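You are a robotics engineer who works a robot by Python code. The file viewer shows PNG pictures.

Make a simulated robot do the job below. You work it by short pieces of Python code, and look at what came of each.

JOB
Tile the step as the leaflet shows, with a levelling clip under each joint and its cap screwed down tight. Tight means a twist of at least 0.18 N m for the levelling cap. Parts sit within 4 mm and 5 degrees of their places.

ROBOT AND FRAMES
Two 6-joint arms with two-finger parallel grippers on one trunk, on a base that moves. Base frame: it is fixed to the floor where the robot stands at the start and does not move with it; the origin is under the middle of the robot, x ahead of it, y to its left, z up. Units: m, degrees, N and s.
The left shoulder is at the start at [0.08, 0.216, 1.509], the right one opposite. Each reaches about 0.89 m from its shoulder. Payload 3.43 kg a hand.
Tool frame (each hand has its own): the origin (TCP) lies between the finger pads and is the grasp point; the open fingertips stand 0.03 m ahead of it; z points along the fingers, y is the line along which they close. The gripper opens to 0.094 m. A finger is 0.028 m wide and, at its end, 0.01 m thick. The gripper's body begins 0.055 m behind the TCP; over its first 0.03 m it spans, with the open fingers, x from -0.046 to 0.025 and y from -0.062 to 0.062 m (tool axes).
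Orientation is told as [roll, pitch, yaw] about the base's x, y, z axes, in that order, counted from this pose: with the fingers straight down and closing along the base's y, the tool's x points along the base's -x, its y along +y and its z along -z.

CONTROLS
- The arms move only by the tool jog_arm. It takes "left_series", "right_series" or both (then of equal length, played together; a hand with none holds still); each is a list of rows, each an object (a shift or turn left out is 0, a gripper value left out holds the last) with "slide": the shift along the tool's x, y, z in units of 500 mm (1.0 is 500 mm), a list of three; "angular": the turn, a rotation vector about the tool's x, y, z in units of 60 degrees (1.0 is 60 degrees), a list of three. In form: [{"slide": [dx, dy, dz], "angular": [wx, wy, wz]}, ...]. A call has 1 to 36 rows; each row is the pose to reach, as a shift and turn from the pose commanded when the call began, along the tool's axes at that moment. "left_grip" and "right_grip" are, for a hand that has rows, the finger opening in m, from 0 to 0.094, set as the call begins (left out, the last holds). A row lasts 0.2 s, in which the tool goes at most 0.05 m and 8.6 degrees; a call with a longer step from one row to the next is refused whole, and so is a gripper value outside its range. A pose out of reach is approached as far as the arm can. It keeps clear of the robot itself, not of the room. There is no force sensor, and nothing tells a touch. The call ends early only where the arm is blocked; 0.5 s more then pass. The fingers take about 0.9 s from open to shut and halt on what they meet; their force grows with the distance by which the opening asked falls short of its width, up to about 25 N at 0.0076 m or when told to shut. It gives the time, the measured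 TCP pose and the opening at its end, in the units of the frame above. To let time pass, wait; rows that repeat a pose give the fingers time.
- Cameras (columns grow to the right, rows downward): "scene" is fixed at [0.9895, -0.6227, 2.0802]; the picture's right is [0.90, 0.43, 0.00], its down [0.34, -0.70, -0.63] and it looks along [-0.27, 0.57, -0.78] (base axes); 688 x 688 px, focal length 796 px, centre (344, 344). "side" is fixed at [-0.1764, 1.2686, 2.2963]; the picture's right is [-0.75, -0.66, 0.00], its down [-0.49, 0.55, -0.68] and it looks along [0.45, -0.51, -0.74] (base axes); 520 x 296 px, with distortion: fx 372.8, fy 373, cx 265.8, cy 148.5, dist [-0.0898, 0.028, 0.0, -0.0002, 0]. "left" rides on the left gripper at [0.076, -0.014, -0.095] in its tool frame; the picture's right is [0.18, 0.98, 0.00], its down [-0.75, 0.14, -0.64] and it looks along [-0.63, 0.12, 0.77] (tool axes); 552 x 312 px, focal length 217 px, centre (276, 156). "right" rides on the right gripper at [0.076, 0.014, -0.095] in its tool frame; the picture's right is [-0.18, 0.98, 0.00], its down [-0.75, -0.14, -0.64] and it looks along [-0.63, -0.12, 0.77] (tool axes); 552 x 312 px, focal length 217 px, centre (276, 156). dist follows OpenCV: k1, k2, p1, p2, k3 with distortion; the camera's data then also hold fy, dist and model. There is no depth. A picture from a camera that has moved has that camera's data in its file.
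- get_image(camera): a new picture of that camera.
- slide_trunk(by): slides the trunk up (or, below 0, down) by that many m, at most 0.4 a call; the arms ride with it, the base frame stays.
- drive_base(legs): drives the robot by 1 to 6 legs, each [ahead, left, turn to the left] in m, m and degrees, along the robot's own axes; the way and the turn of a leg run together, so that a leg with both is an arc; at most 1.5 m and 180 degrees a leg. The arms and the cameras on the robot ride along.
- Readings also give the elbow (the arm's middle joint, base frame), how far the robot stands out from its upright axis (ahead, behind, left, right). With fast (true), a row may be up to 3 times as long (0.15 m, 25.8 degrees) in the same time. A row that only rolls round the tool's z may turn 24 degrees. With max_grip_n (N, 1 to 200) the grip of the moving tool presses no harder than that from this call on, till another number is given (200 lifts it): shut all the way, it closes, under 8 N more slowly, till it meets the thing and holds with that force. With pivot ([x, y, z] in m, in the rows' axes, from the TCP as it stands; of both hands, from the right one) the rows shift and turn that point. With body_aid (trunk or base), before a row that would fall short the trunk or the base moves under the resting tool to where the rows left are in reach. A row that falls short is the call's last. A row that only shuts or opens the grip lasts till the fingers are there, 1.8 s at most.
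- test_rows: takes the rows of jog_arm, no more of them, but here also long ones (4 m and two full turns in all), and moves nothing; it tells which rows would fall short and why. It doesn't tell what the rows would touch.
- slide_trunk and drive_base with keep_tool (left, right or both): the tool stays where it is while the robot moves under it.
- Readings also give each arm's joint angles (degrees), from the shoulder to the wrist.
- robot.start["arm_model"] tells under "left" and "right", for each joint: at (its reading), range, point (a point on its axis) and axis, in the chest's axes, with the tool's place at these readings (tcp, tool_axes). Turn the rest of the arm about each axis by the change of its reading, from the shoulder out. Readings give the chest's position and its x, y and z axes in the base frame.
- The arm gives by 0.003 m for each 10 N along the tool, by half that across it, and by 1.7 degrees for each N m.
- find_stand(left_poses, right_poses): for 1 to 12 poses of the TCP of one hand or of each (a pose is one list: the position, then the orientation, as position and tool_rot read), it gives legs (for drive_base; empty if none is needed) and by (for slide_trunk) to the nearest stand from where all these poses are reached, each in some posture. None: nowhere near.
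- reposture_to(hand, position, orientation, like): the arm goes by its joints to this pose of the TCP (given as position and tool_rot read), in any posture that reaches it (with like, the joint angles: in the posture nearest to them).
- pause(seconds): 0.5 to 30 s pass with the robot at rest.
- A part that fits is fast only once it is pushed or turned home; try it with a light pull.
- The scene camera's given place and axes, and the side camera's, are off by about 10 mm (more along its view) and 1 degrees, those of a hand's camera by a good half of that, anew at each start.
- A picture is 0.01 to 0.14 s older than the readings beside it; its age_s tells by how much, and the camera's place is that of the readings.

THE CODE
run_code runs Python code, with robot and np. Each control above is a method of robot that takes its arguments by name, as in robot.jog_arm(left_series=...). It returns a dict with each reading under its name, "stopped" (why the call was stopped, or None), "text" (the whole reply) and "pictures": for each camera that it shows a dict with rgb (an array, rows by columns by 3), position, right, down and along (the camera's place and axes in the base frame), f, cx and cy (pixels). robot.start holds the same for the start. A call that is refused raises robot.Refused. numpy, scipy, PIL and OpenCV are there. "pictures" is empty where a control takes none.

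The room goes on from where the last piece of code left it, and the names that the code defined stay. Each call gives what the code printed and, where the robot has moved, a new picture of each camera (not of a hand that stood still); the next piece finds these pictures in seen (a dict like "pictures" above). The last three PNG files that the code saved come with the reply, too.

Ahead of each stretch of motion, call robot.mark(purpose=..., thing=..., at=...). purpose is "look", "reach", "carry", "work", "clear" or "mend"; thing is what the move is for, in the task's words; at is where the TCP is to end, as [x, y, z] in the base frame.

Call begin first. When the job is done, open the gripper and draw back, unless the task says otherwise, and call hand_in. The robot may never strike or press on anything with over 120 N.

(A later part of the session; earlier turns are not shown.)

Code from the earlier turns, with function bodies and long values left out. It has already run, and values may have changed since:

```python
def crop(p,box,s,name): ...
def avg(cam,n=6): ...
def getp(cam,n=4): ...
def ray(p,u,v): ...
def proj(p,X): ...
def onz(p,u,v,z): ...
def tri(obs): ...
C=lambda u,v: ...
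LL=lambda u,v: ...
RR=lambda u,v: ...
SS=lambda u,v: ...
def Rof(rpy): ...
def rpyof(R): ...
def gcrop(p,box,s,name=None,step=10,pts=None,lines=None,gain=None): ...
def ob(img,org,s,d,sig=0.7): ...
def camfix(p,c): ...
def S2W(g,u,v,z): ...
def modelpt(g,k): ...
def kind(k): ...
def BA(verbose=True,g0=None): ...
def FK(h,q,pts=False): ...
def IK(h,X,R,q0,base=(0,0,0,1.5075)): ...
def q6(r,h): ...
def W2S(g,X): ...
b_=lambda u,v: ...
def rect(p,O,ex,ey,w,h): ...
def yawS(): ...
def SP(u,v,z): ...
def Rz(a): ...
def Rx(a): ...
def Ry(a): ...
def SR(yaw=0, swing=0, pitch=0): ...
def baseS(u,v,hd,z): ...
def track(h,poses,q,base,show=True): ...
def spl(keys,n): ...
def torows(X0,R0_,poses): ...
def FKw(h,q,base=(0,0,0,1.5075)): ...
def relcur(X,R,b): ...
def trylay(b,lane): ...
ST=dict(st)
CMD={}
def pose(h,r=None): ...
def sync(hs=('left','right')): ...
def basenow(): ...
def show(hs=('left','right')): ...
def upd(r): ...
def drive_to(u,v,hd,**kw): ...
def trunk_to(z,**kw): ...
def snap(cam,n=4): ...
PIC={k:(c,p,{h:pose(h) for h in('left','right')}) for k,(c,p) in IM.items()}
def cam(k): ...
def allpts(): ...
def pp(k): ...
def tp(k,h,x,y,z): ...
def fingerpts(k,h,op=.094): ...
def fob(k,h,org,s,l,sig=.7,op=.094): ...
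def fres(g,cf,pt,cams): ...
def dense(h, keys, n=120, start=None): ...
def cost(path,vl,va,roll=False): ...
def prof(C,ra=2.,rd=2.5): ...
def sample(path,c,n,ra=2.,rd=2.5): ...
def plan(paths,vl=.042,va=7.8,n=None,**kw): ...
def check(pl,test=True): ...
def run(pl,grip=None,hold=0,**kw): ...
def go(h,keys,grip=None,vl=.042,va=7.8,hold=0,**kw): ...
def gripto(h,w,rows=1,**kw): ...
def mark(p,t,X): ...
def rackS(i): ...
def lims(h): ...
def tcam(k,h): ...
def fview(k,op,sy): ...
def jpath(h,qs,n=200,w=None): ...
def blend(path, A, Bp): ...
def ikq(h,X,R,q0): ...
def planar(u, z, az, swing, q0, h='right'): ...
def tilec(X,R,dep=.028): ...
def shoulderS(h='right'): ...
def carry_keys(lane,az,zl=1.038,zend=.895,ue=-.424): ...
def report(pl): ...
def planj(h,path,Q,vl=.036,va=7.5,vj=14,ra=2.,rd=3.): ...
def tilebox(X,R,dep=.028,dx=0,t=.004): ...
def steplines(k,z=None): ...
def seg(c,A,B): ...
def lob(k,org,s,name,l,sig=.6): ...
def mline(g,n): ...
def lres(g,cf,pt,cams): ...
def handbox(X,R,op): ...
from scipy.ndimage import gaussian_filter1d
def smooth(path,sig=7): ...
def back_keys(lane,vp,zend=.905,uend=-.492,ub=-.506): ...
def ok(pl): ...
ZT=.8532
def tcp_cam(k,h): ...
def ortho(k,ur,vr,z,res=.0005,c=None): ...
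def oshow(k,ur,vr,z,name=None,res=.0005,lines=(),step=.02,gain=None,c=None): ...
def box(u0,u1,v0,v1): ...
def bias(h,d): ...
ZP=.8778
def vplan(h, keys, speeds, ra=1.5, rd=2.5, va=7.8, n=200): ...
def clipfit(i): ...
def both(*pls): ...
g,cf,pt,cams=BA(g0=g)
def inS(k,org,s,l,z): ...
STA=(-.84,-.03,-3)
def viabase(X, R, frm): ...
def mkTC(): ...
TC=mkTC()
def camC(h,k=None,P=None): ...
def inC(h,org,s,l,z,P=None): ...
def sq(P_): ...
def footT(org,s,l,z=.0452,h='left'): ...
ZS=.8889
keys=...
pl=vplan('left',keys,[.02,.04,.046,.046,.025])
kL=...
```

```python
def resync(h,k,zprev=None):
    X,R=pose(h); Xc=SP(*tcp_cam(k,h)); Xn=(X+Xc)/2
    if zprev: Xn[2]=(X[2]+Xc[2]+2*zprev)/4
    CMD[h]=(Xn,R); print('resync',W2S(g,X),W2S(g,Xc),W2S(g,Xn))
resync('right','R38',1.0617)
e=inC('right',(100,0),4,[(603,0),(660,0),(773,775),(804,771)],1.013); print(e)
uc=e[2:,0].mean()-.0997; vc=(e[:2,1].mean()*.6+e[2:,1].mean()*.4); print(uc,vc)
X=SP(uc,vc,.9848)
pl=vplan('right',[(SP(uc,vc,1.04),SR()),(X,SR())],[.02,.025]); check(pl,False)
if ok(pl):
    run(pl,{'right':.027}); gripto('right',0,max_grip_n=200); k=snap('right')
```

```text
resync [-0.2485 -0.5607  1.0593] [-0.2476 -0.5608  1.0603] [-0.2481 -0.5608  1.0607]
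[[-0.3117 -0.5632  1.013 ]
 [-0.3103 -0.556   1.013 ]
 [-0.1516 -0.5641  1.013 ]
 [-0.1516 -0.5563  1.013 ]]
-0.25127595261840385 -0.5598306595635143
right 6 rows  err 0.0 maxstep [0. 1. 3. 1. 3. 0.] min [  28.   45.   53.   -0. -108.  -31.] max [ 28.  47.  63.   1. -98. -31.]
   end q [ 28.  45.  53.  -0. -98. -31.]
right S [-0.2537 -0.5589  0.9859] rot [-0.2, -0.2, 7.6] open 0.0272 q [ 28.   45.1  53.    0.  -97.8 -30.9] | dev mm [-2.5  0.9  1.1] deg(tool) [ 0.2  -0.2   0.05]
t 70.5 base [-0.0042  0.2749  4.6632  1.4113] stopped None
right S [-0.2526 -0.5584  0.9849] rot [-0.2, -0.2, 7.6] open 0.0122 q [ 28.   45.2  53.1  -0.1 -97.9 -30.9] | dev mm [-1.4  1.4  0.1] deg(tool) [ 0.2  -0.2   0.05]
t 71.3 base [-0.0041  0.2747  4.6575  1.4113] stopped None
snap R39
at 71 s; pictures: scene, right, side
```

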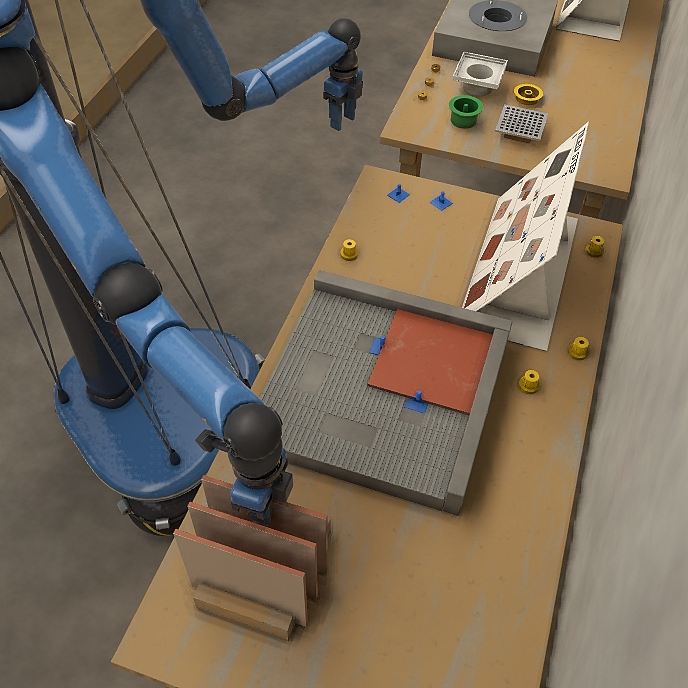

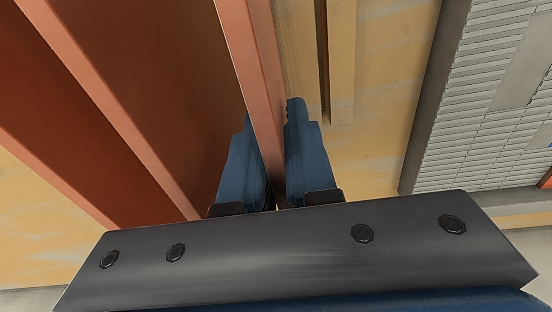

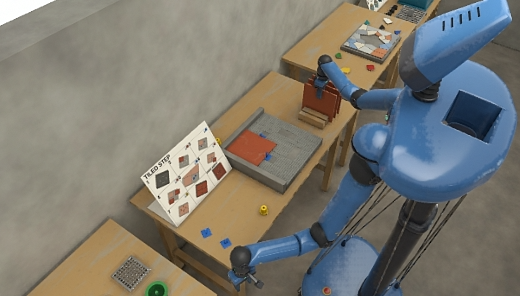

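```python
print(tcp_cam('R39','right')); bias('right',(-1.6,.8,.4))
ZL=.8492
def carry_path(lane,az,zl=1.038,ue=-.4205,zend=ZL,dlane=0):
    q0=q6(ST,'right'); X0=W2S(g,CMD['right'][0]); v0=X0[1]; qs=[q0]
    sh=shoulderS(); vp=sh[1]+(-.335-sh[0])*np.tan(np.radians(az))
    qs.append(ikq('right',SP(X0[0],X0[1],zl-.012),SR(),qs[-1]))
    qs.append(ikq('right',SP(X0[0]-.004,v0+.05,zl),SR(-15,3),qs[-1]))
    qs.append(ikq('right',SP(-.27,v0+(vp-v0)*.47,zl-.002),SR(-42,12),qs[-1]))
    qs.append(ikq('right',SP(-.295,v0+(vp-v0)*.77,zl-.005),SR(-70+az*.7,24),qs[-1]))
    for u,z,s in((-.33,1.015,43),(-.36,.988,61),(-.385,.955,77),(-.402,.922,87)): qs.append(planar(u,z,az,s,qs[-1]))
    vp=W2S(g,FKw('right',qs[-1],basenow())[0])[1]; sg=np.sign(lane-vp-.001*az)
    far=abs(lane-vp)>.04
    L_=((.15,-.408,.913),(.4,-.413,.905),(.72,-.418,.896),(.97,ue,.882),(1,ue,.865),(1,ue,zend)) if far else ((.3,-.41,.902),(.7,-.417,.88),(1,ue,.862),(1,ue,zend))
    for f,u,z in L_:
        qs.append(ikq('right',SP(u,vp+(lane-vp)*f,z),SR(-90+az*(1-f)**1.5,90.2 if f>.2 else 89),qs[-1]+[0,0,0,sg*8,5,-sg*8]))
    for q in qs: print(q.round(0),W2S(g,FKw('right',q,basenow())[0]))
    path,Q=jpath('right',qs,260); path=smooth(blend(path,CMD['right'],(SP(ue,lane,zend),SR(-90,90.3))),5)
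    return path,Q
def planj(h,path,Q,vl=.036,va=7.5,vj=14,ra=2.,rd=3.,slow=None):
    d=np.maximum(np.diff(cost(path,vl,va)),np.abs(np.diff(Q,axis=0)).max(1)/vj)
    if slow:
        X=np.array([p[0] for p in path]); rem=np.linalg.norm(X[1:]-X[-1],axis=1)
        d=np.maximum(d,np.linalg.norm(np.diff(X,axis=0),axis=1)/(slow+rem*.6))
    c=np.r_[0,np.cumsum(d)]
    n=prof(c[-1],ra,rd)
    while True:
        o=sample(path,c,n,ra,rd)
        if np.diff(cost([path[0]]+o,.049,8.5)).max()<1: return {h:o}
        n+=1
path,Q=carry_path(-.3125,-8)
pl=planj('right',path,Q,vl=.038,va=7.8,rd=2,slow=.007); report(pl); check(pl)
```

```text
[-0.2528 -0.5585  0.9859]
[ 28.  45.  53.  -0. -98. -31.] [-0.2551 -0.561   0.9867]
[  28.   46.   58.   -0. -104.  -31.] [-0.2529 -0.559   1.026 ]
[  25.   42.   69.    3. -111.  -12.] [-0.2569 -0.509   1.038 ]
[  22.   32.   85.   12. -113.   22.] [-0.27   -0.4425  1.036 ]
[  16.   16.  108.   13. -103.   62.] [-0.295  -0.3681  1.033 ]
[  5.  -4. 122.   0. -75.  90.] [-0.33   -0.3117  1.015 ]
[  5. -19. 121.   0. -41.  90.] [-0.36   -0.3075  0.988 ]
[  5. -25. 110.   0.  -8.  90.] [-0.385 -0.304  0.955]
[  5. -25.  97.   0.  15.  90.] [-0.402  -0.3016  0.922 ]
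[ 11. -24.  90. -21.  26. 109.] [-0.41   -0.3048  0.902 ]
[ 17. -22.  84. -36.  34. 121.] [-0.417  -0.3092  0.88  ]
[ 20. -20.  79. -39.  39. 123.] [-0.4205 -0.3125  0.862 ]
[ 20. -19.  75. -37.  40. 120.] [-0.4205 -0.3125  0.8492]
[-0.252 -0.559  0.995] tors 0.00 zmin 0.822 vmin -0.559 vmax -0.559 umax -0.152
[-0.251 -0.555  1.023] tors 0.00 zmin 0.850 vmin -0.555 vmax -0.554 umax -0.151
[-0.253 -0.532  1.037] tors 0.01 zmin 0.864 vmin -0.544 vmax -0.515 umax -0.154
[-0.255 -0.511  1.037] tors 0.01 zmin 0.865 vmin -0.537 vmax -0.477 umax -0.157
[-0.257 -0.491  1.038] tors -0.01 zmin 0.866 vmin -0.530 vmax -0.441 umax -0.156
[-0.26  -0.473  1.038] tors -0.02 zmin 0.866 vmin -0.524 vmax -0.404 umax -0.158
[-0.264 -0.455  1.037] tors -0.01 zmin 0.868 vmin -0.518 vmax -0.370 umax -0.164
[-0.271 -0.439  1.036] tors 0.00 zmin 0.867 vmin -0.513 vmax -0.344 umax -0.174
[-0.277 -0.426  1.035] tors -0.01 zmin 0.867 vmin -0.508 vmax -0.323 umax -0.182
[-0.281 -0.411  1.036] tors -0.02 zmin 0.869 vmin -0.500 vmax -0.304 umax -0.187
[-0.285 -0.395  1.036] tors -0.02 zmin 0.871 vmin -0.490 vmax -0.285 umax -0.192
[-0.292 -0.377  1.035] tors -0.01 zmin 0.875 vmin -0.475 vmax -0.263 umax -0.198
[-0.3   -0.356  1.031] tors 0.01 zmin 0.875 vmin -0.457 vmax -0.242 umax -0.208
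[-0.306 -0.339  1.029] tors 0.01 zmin 0.879 vmin -0.440 vmax -0.233 umax -0.216
[-0.313 -0.325  1.028] tors -0.00 zmin 0.885 vmin -0.430 vmax -0.225 umax -0.212
[-0.324 -0.315  1.022] tors -0.00 zmin 0.891 vmin -0.428 vmax -0.213 umax -0.200
[-0.34  -0.31   1.001] tors -0.00 zmin 0.884 vmin -0.427 vmax -0.208 umax -0.202
[-0.352 -0.309  0.99 ] tors -0.00 zmin 0.889 vmin -0.427 vmax -0.206 umax -0.200
[-0.361 -0.307  0.986] tors -0.00 zmin 0.905 vmin -0.427 vmax -0.205 umax -0.197
[-0.372 -0.306  0.975] tors -0.00 zmin 0.913 vmin -0.427 vmax -0.203 umax -0.200
[-0.383 -0.304  0.959] tors -0.00 zmin 0.913 vmin -0.426 vmax -0.202 umax -0.204
[-0.39  -0.303  0.944] tors -0.00 zmin 0.919 vmin -0.426 vmax -0.200 umax -0.207
[-0.402 -0.303  0.921] tors -0.00 zmin 0.913 vmin -0.426 vmax -0.200 umax -0.217
[-0.407 -0.305  0.908] tors -0.00 zmin 0.907 vmin -0.423 vmax -0.202 umax -0.226
[-0.413 -0.307  0.893] tors 0.00 zmin 0.893 vmin -0.416 vmax -0.205 umax -0.235
[-0.418 -0.31   0.872] tors -0.00 zmin 0.871 vmin -0.413 vmax -0.210 umax -0.244
[-0.42  -0.312  0.857] tors 0.00 zmin 0.857 vmin -0.412 vmax -0.211 umax -0.247
[-0.42  -0.312  0.851] tors 0.00 zmin 0.851 vmin -0.412 vmax -0.212 umax -0.248
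[-0.42  -0.312  0.849] tors 0.00 zmin 0.849 vmin -0.413 vmax -0.212 umax -0.249
right 29 rows  err 0.0 maxstep [ 5.  7.  8. 14. 15. 12.] min [   5.  -25.   53.  -39. -113.  -31.] max [ 28.  46. 122.  13.  41. 122.]
   end q [ 20. -19.  75. -37.  41. 120.]
every row is in reach
at 71 s; pictures: scene, side
```

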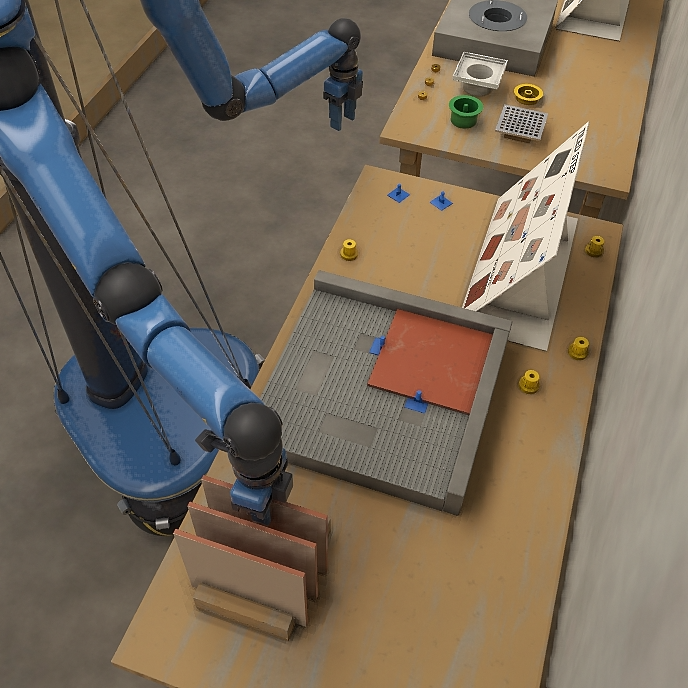

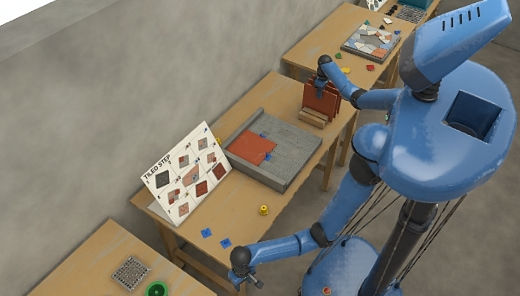

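```python
def smooth(path,sig=7,skip=0):
    X=np.array([p[0] for p in path]);n=len(X);m=4*sig
    Xp=np.vstack([2*X[0]-X[m:0:-1],X,2*X[-1]-X[-2:-m-2:-1]])
    Xs=gaussian_filter1d(Xp,sig,axis=0)[m:-m]
    w=np.clip((np.arange(n)/n-.08)/.08,0,1)[:,None]
    return [(a,p[1]) for a,p in zip(X+w*(Xs-X),path)]
import io,contextlib
def quiet(f,*a,**k):
    with contextlib.redirect_stdout(io.StringIO()): return f(*a,**k)
path,Q=quiet(carry_path,-.3125,-8)
pl=planj('right',path,Q,vl=.038,va=7.8,rd=2,slow=.007)
for X,R in pl['right'][:4]: print(W2S(g,X))
if ok(pl):
    mark('carry','second tile',pl['right'][-1][0])
    run(pl); k=snap('right');k2=snap('scene')
    X,R=CMD['right']
    gcrop(PIC[k2][1],(170,330,400,490),5,'a.png',lines=[proj(cam(k2),b) for b in tilebox(X,R)[1:]]); print(tcp_cam(k,'right'))
```

```text
[-0.252  -0.5595  0.9946]
[-0.2509 -0.5576  1.0229]
[-0.2529 -0.5335  1.0375]
[-0.2552 -0.5115  1.0371]
right S [-0.4214 -0.3134  0.8493] rot [90.4, 0.1, -82.3] open 0.0123 q [ 21.1 -19.   74.9 -38.4  41.1 120.9] | dev mm [-0.9 -0.9  0.1] deg(tool) [-0.1   0.05  0.1 ]
t 77.5 base [-0.0039  0.2748  4.6575  1.4114] stopped None
snap R40
snap sc41
[-0.4179 -0.3093  0.8493]
at 78 s; pictures: scene, right, side, a.png
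```

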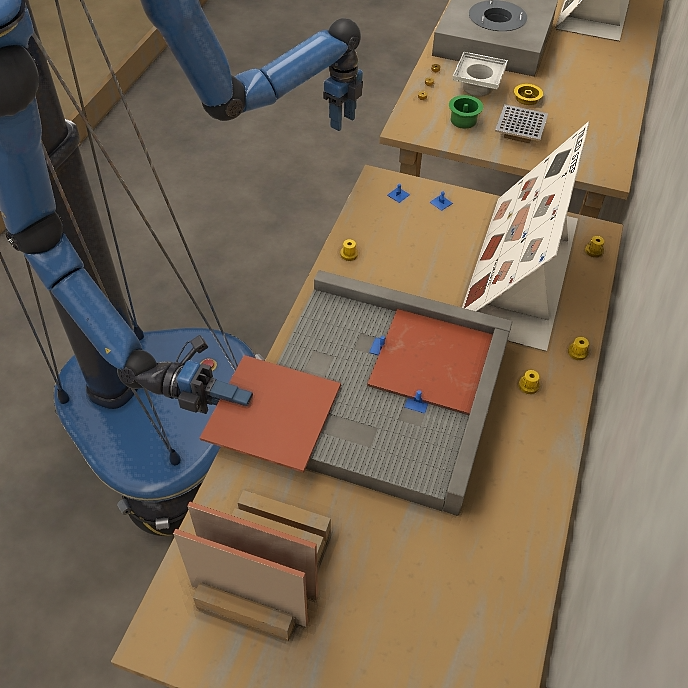

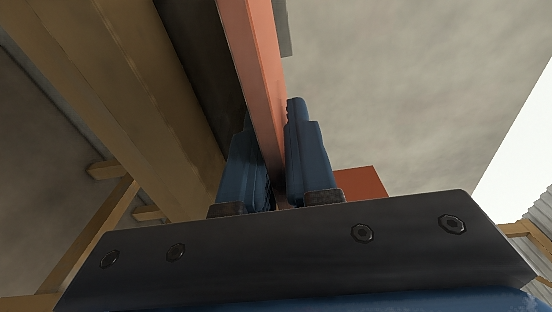

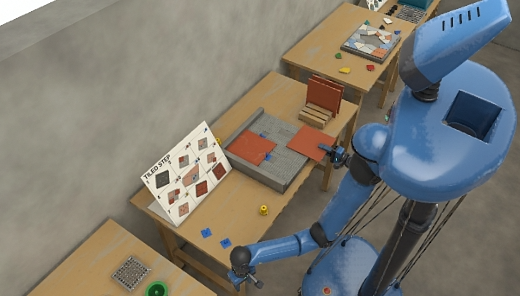

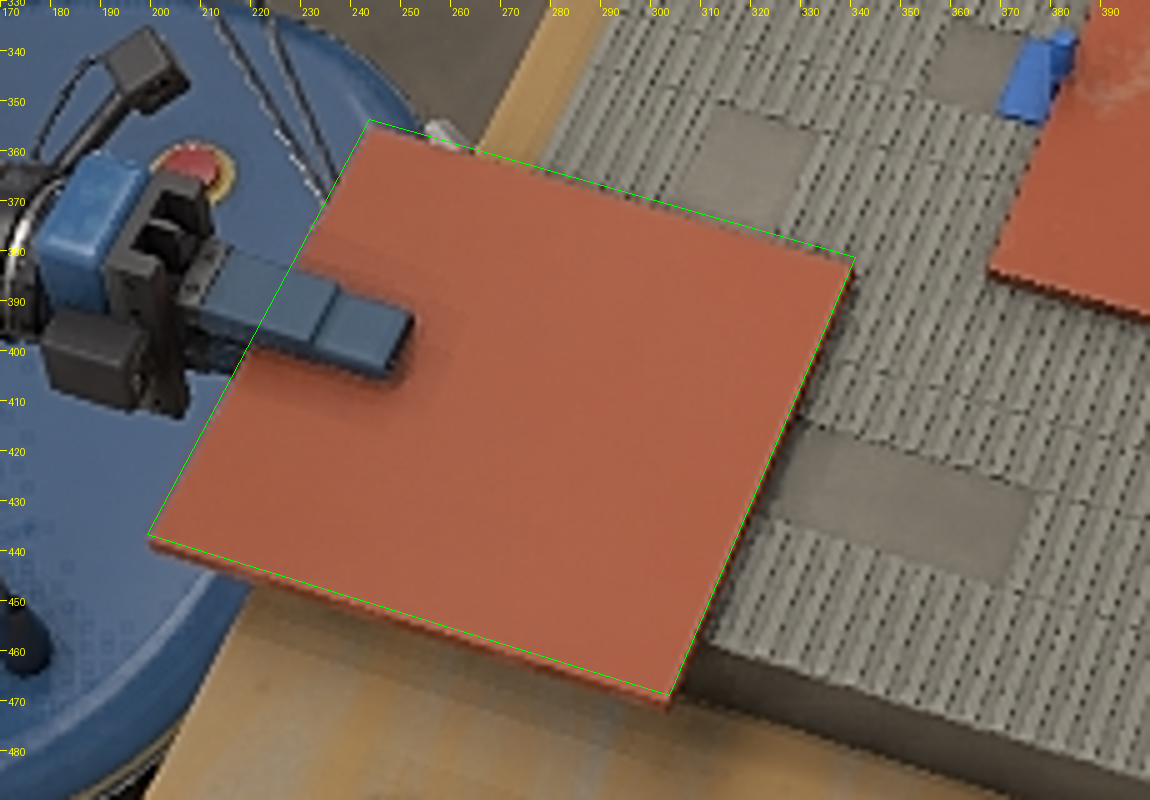

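```python
mark('clear','second tile',SP(-.492,-.3145,.905))
gripto('right',.03)
def back_path(lane,vp):
    qs=back_keys(lane,vp)
    for q in qs: print(q.round(0),W2S(g,FKw('right',q,basenow())[0]))
    path,Q=jpath('right',qs); path=smooth(blend(path,CMD['right'],(SP(-.492,lane,.905),SR())),6)
    pl=planj('right',path,Q,vl=.04,va=8,vj=15)
    for X,R in pl['right'][:13]:
        f,b=handbox(X,R,.03); print(W2S(g,X).round(3),'finger umax %.3f zmin %.3f'%(f[:,0].max(),f[:,2].min()))
    check(pl,False); return pl
pl=back_path(-.3145,-.3125); print(ok(pl))
```

```text
right S [-0.421  -0.3134  0.8491] rot [90.4, 0.1, -82.3] open 0.0304 q [ 21.  -18.9  74.8 -38.3  41.1 120.9] | dev mm [-0.5 -0.9 -0.1] deg(tool) [-0.1   0.05  0.1 ]
t 78.3 base [-0.0041  0.2749  4.6632  1.4113] stopped None
[ 21. -19.  75. -38.  41. 121.] [-0.4218 -0.3141  0.8489]
[ 26. -23.  78. -44.  44. 124.] [-0.4535 -0.3125  0.8492]
[ 26. -29.  83. -40.  40. 121.] [-0.4905 -0.3125  0.8502]
[ 10. -36.  97.   0.  15.  90.] [-0.506  -0.3125  0.8612]
[ 10. -38. 114.   0. -20.  90.] [-0.506  -0.3125  0.8772]
[ 25. -29. 124.  21. -68.  49.] [-0.504  -0.3128  0.895 ]
[  18.  -14.  120.   12. -102.   22.] [-0.498  -0.3136  0.905 ]
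[  10.  -10.  118.   -0. -108.  -13.] [-0.492  -0.3145  0.905 ]
[-0.43  -0.313  0.849] finger umax -0.400 zmin 0.814
[-0.458 -0.309  0.849] finger umax -0.428 zmin 0.814
[-0.492 -0.313  0.852] finger umax -0.459 zmin 0.820
[-0.5   -0.319  0.861] finger umax -0.466 zmin 0.829
[-0.504 -0.317  0.862] finger umax -0.468 zmin 0.830
[-0.504 -0.314  0.864] finger umax -0.466 zmin 0.832
[-0.502 -0.313  0.872] finger umax -0.462 zmin 0.837
[-0.504 -0.313  0.876] finger umax -0.463 zmin 0.840
[-0.509 -0.314  0.875] finger umax -0.468 zmin 0.837
[-0.512 -0.316  0.876] finger umax -0.471 zmin 0.837
[-0.51  -0.317  0.882] finger umax -0.470 zmin 0.843
[-0.507 -0.316  0.889] finger umax -0.468 zmin 0.850
[-0.505 -0.313  0.893] finger umax -0.465 zmin 0.855
right 26 rows  err 0.0 maxstep [ 6.  6.  7. 17. 14. 15.] min [  10.  -38.   75.  -42. -108.  -13.] max [ 25. -10. 123.  21.  44. 123.]
   end q [  10.  -10.  118.   -0. -108.  -13.]
right hand would fall short: row 2, 3, 4, 5, 6, 7, 8, 9, 10, 11, 12, 13, 14, 15, 16, 17, 18, 19, 20, 21, 22, 23, 24, 25, 26 (row 2: the arm would meet the robot's body; short by 0.016 m and 1.0 degrees; another posture of the arm reaches the last pose; with body_aid the robot looks for a place from which the rows are in reach)
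False
at 78 s; pictures: scene, right, side
```

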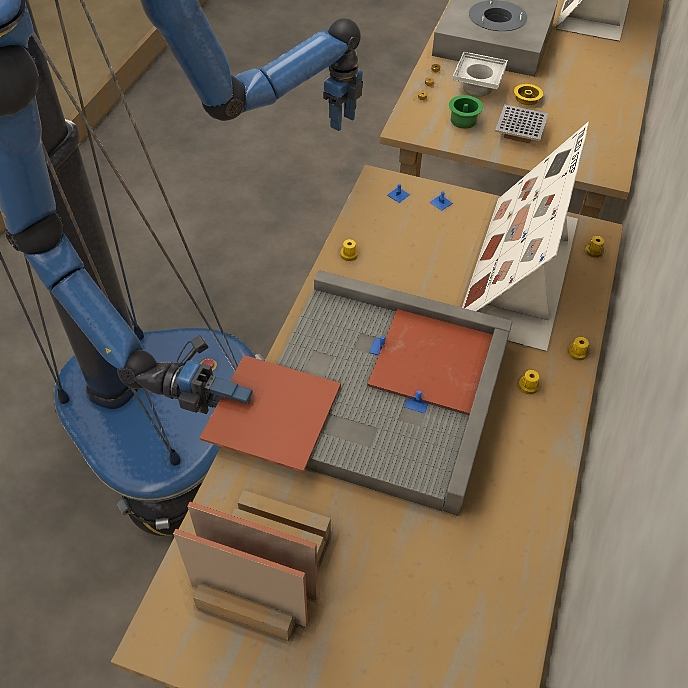

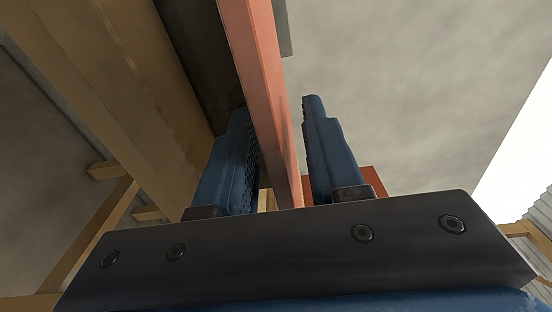

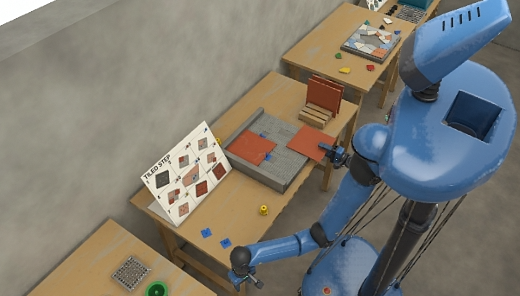

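```python
def back_keys(lane,vp,zend=.905,uend=-.492,ub=-.506,f1=.5):
    q0=q6(ST,'right'); X0=W2S(g,CMD['right'][0]); qs=[q0]; sh=shoulderS(); z0=X0[2]
    az=np.degrees(np.arctan2(vp-sh[1],ub-sh[0]))
    dv=vp-X0[1]
    qs.append(ikq('right',SP(X0[0]-.033,X0[1]+dv*f1,z0),SR(-90,90),qs[-1]))
    qs.append(ikq('right',SP(X0[0]-.07,X0[1]+dv*.95,z0+.001),SR(-90+az*.4,87),qs[-1]))
    for u,z,s in((ub,z0+.012,76),(ub,z0+.028,56)): qs.append(planar(u,z,az,s,qs[-1]))
    qs.append(ikq('right',SP(ub+.002,vp+(lane-vp)*.1,zend-.01),SR(-76+az*.8,34),qs[-1]+[0,0,0,0,-30,-15]))
    qs.append(ikq('right',SP(ub+.008,vp+(lane-vp)*.5,zend),SR(-38+az*.4,10),qs[-1]+[0,0,0,0,-20,-25]))
    qs.append(ikq('right',SP(uend,lane,zend),SR(),qs[-1]+[0,0,0,0,-10,-30]))
    return qs
pl=back_path(-.3145,-.245)
if ok(pl):
    mark('reach','second tile',SP(-.492,-.3145,.905))
    run(pl); k=snap('right');k2=snap('scene')
    gcrop(PIC[k][1],(100,80,500,240),4,'a.png',gain=.8,lines=steplines(k))
    oshow(k2,(-.47,-.17),(-.44,-.17),ZT,'b.png',res=.0003,lines=[box(-.4485,-.2485,-.4145,-.2145)])
```

```text
[ 21. -19.  75. -38.  41. 121.] [-0.4218 -0.3141  0.8489]
[ 11. -24.  78. -24.  39. 109.] [-0.4535 -0.2788  0.8492]
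[ -3. -31.  84.  -1.  34.  91.] [-0.4905 -0.2484  0.8502]
[ -4. -37.  97.   0.  16.  90.] [-0.506  -0.245   0.8612]
[ -4. -39. 115.   0. -19.  90.] [-0.506  -0.245   0.8772]
[  8. -32. 125.  16. -63.  60.] [-0.504  -0.2519  0.895 ]
[  10.  -15.  121.    9. -102.   27.] [-0.498  -0.2797  0.905 ]
[  10.  -10.  118.   -0. -108.  -13.] [-0.492  -0.3145  0.905 ]
[-0.427 -0.305  0.849] finger umax -0.397 zmin 0.813
[-0.446 -0.284  0.849] finger umax -0.416 zmin 0.814
[-0.469 -0.261  0.851] finger umax -0.438 zmin 0.816
[-0.493 -0.248  0.852] finger umax -0.461 zmin 0.820
[-0.503 -0.245  0.859] finger umax -0.468 zmin 0.828
[-0.502 -0.244  0.869] finger umax -0.465 zmin 0.836
[-0.502 -0.245  0.876] finger umax -0.464 zmin 0.840
[-0.506 -0.246  0.877] finger umax -0.467 zmin 0.840
[-0.508 -0.25   0.879] finger umax -0.469 zmin 0.841
[-0.506 -0.253  0.887] finger umax -0.466 zmin 0.848
[-0.504 -0.253  0.893] finger umax -0.464 zmin 0.853
[-0.505 -0.252  0.894] finger umax -0.466 zmin 0.855
[-0.507 -0.252  0.893] finger umax -0.468 zmin 0.854
right 24 rows  err 0.0 maxstep [ 9.  5.  9. 14. 14. 12.] min [  -4.  -39.   75.  -35. -108.  -13.] max [ 19. -10. 125.  16.  40. 118.]
   end q [  10.  -10.  118.   -0. -108.  -13.]
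right S [-0.4936 -0.3147  0.9062] rot [-0.3, -0.2, 7.6] open 0.0304 q [  10.2  -10.2  118.1   -0.3 -107.6  -13.3] | dev mm [-1.6 -0.2  1.2] deg(tool) [ 0.3  -0.2   0.05]
t 83.6 base [-0.0043  0.275   4.6632  1.4113] stopped None
snap R42
snap sc43
at 84 s; pictures: scene, right, side, a.png, b.png
```

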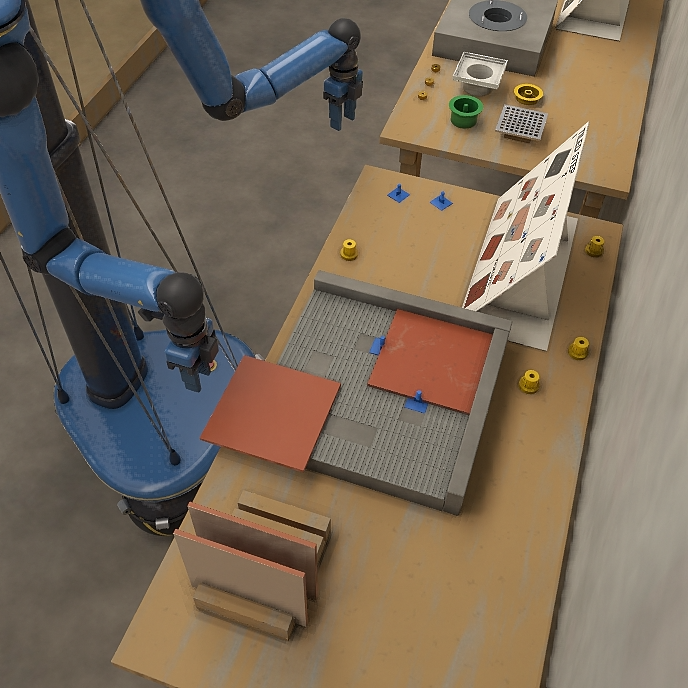

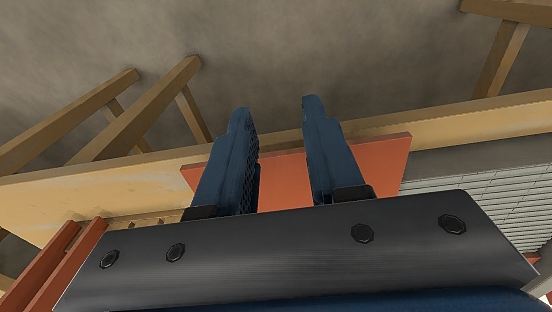

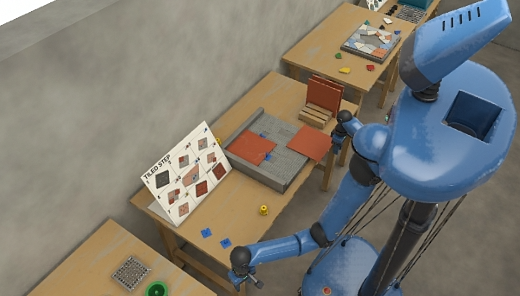

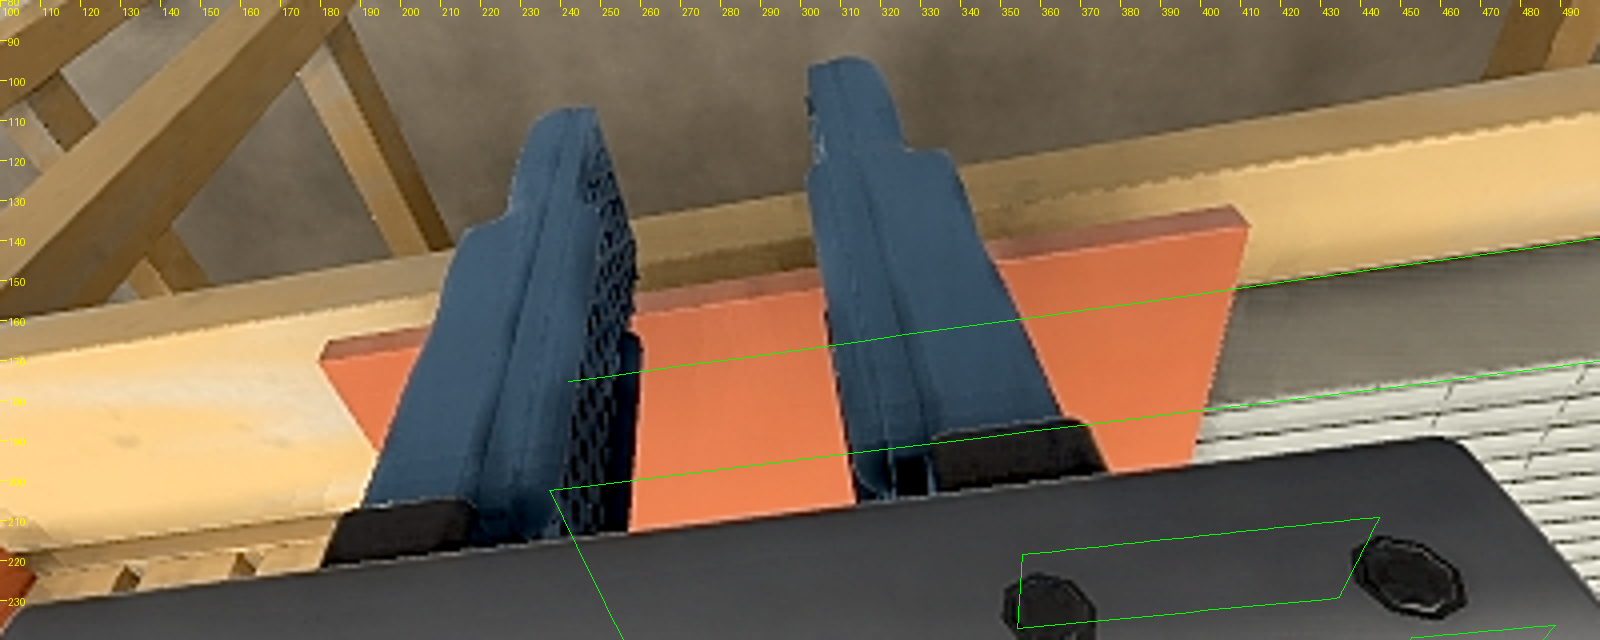

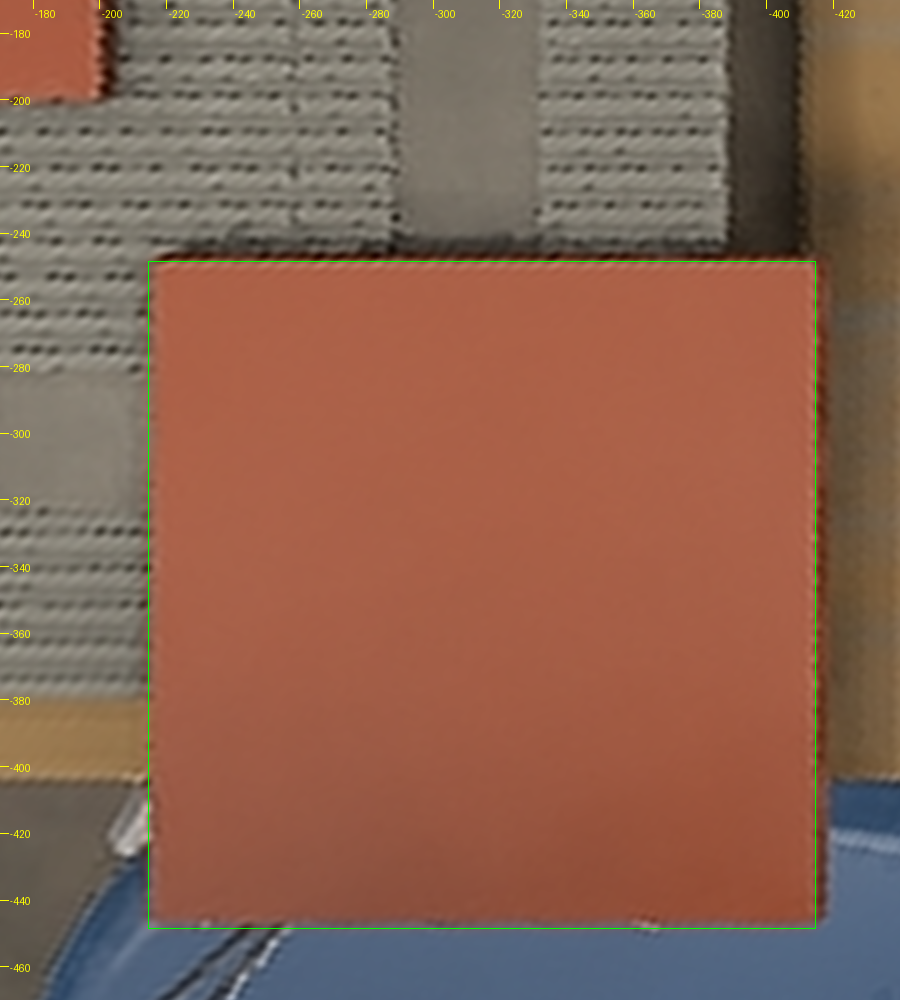

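```python
bias('right',(-.8,-.3,.4))
v=-.315
keys=[(SP(-.478,v,ZP+.002),SR()),(SP(-.466,v,ZP),SR()),(SP(-.455,v,ZP),SR()),(SP(-.30,v,ZP),SR()),(SP(-.228,v,ZP),SR()),(SP(-.2122,v,ZP),SR())]
pl=vplan('right',keys,[.012,.008,.008,.022,.022,.008])
check(pl,False)
if ok(pl):
    mark('work','second tile',keys[-1][0])
    run(pl,{'right':.094}); k=snap('right');k2=snap('scene')
    oshow(k2,(-.26,.04),(-.44,-.14),ZT,'a.png',res=.0003,lines=[box(-.2,0,-.403,-.203)])
    gcrop(PIC[k][1],(0,0,552,240),3,'b.png',gain=.8)
```

```text
right 20 rows  err 0.0 maxstep [1. 4. 7. 0. 3. 1.] min [   4.  -10.   47.   -0. -107.  -13.] max [ 10.  38. 117.   0. -85.  -7.]
   end q [  4.  38.  47.   0. -85.  -7.]
right S [-0.2136 -0.314   0.8782] rot [-0.2, 0.1, 7.5] open 0.0938 q [  3.8  37.3  48.1  -0.2 -85.4  -6.7] | dev mm [-1.4  1.   0.4] deg(tool) [0.2  0.1  0.15]
t 87.8 base [-0.0045  0.2749  4.6632  1.4113] stopped None
snap R44
snap sc45
at 88 s; pictures: scene, right, side, a.png, b.png
```

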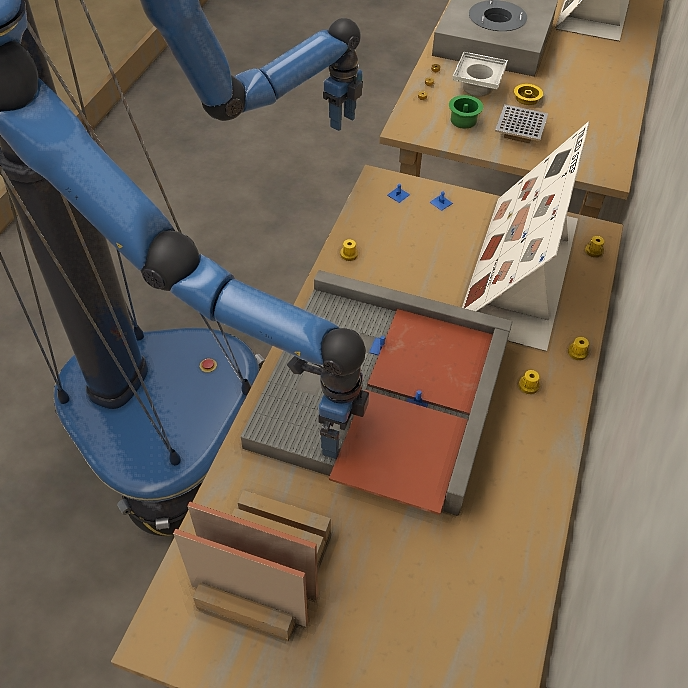

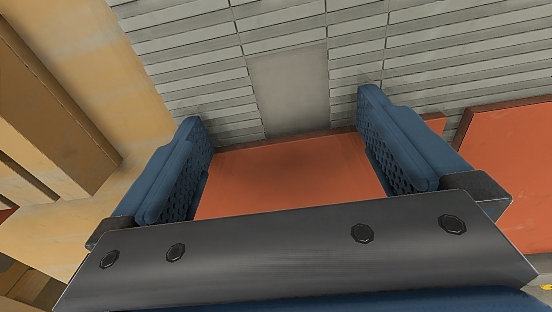

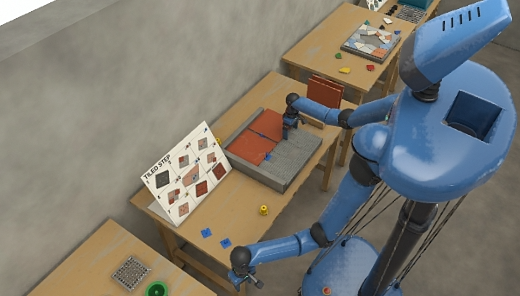

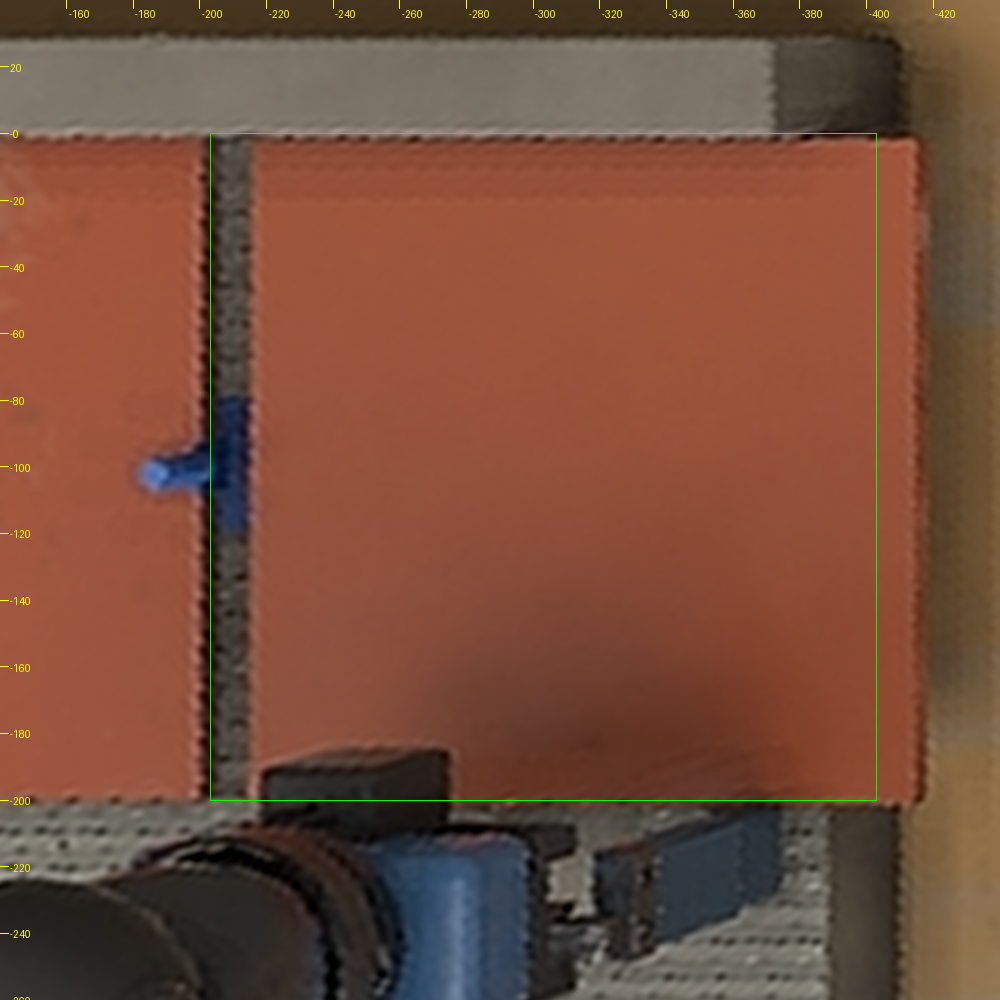

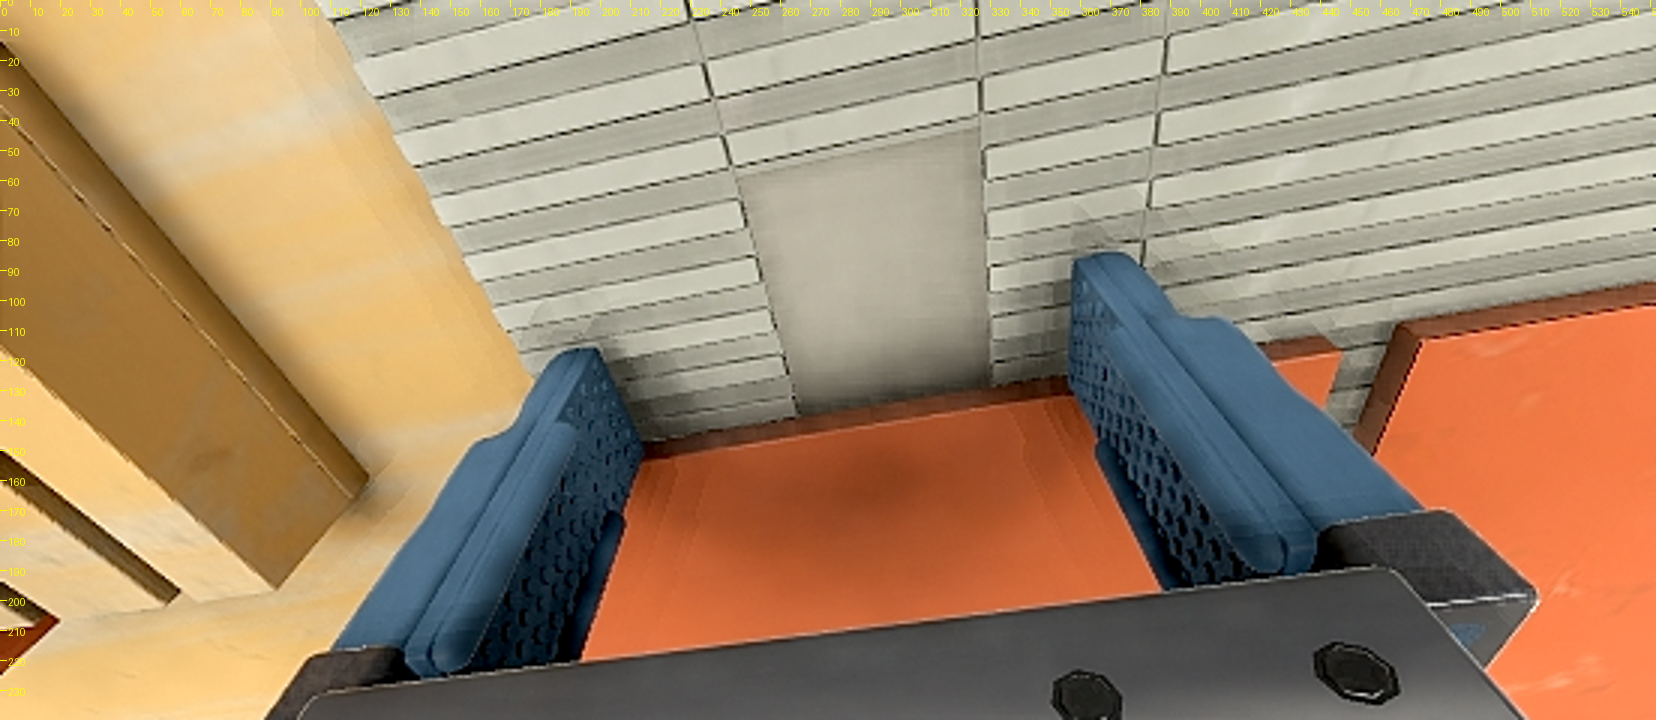

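```python
c3=rackS(3);print(c3)
keys=[(SP(-.222,v,.895),SR()),(SP(-.24,-.40,1.0),SR(0,0,2)),(SP(-.25,-.52,1.058),SR(0,0,3)),(SP(c3[0],c3[1],1.058),SR(0,0,1))]
pl=vplan('right',keys,[.02,.044,.044,.035]); check(pl,False)
if ok(pl):
    mark('reach','third tile',SP(c3[0],c3[1],.985))
    run(pl,{'right':.03}); k=snap('right')
    q=[modelpt(g,f'T{i}_ft') for i in(3,4)]
    gcrop(PIC[k][1],(100,0,450,230),4,'a.png',pts=proj(camC('right'),np.array(q)),gain=.8); print(tcp_cam(k,'right'))
```

```text
[-0.2523 -0.6066  1.0133]
right 12 rows  err 0.0 maxstep [4. 4. 9. 0. 7. 4.] min [   4.   33.   50.    0. -112.  -34.] max [ 32.  53.  76.   1. -87.  -7.]
   end q [  32.   53.   51.    1. -103.  -34.]
right S [-0.2525 -0.6059  1.0594] rot [0.2, -1.2, 7.8] open 0.03 q [  31.9   52.5   51.9    0.9 -103.4  -34.9] | dev mm [-0.2  0.6  1.4] deg(tool) [-0.2  -0.2  -0.15]
t 90.6 base [-0.0042  0.2749  4.6632  1.4113] stopped None
snap R46
[-0.2524 -0.6044  1.0582]
at 91 s; pictures: scene, right, side, a.png
```

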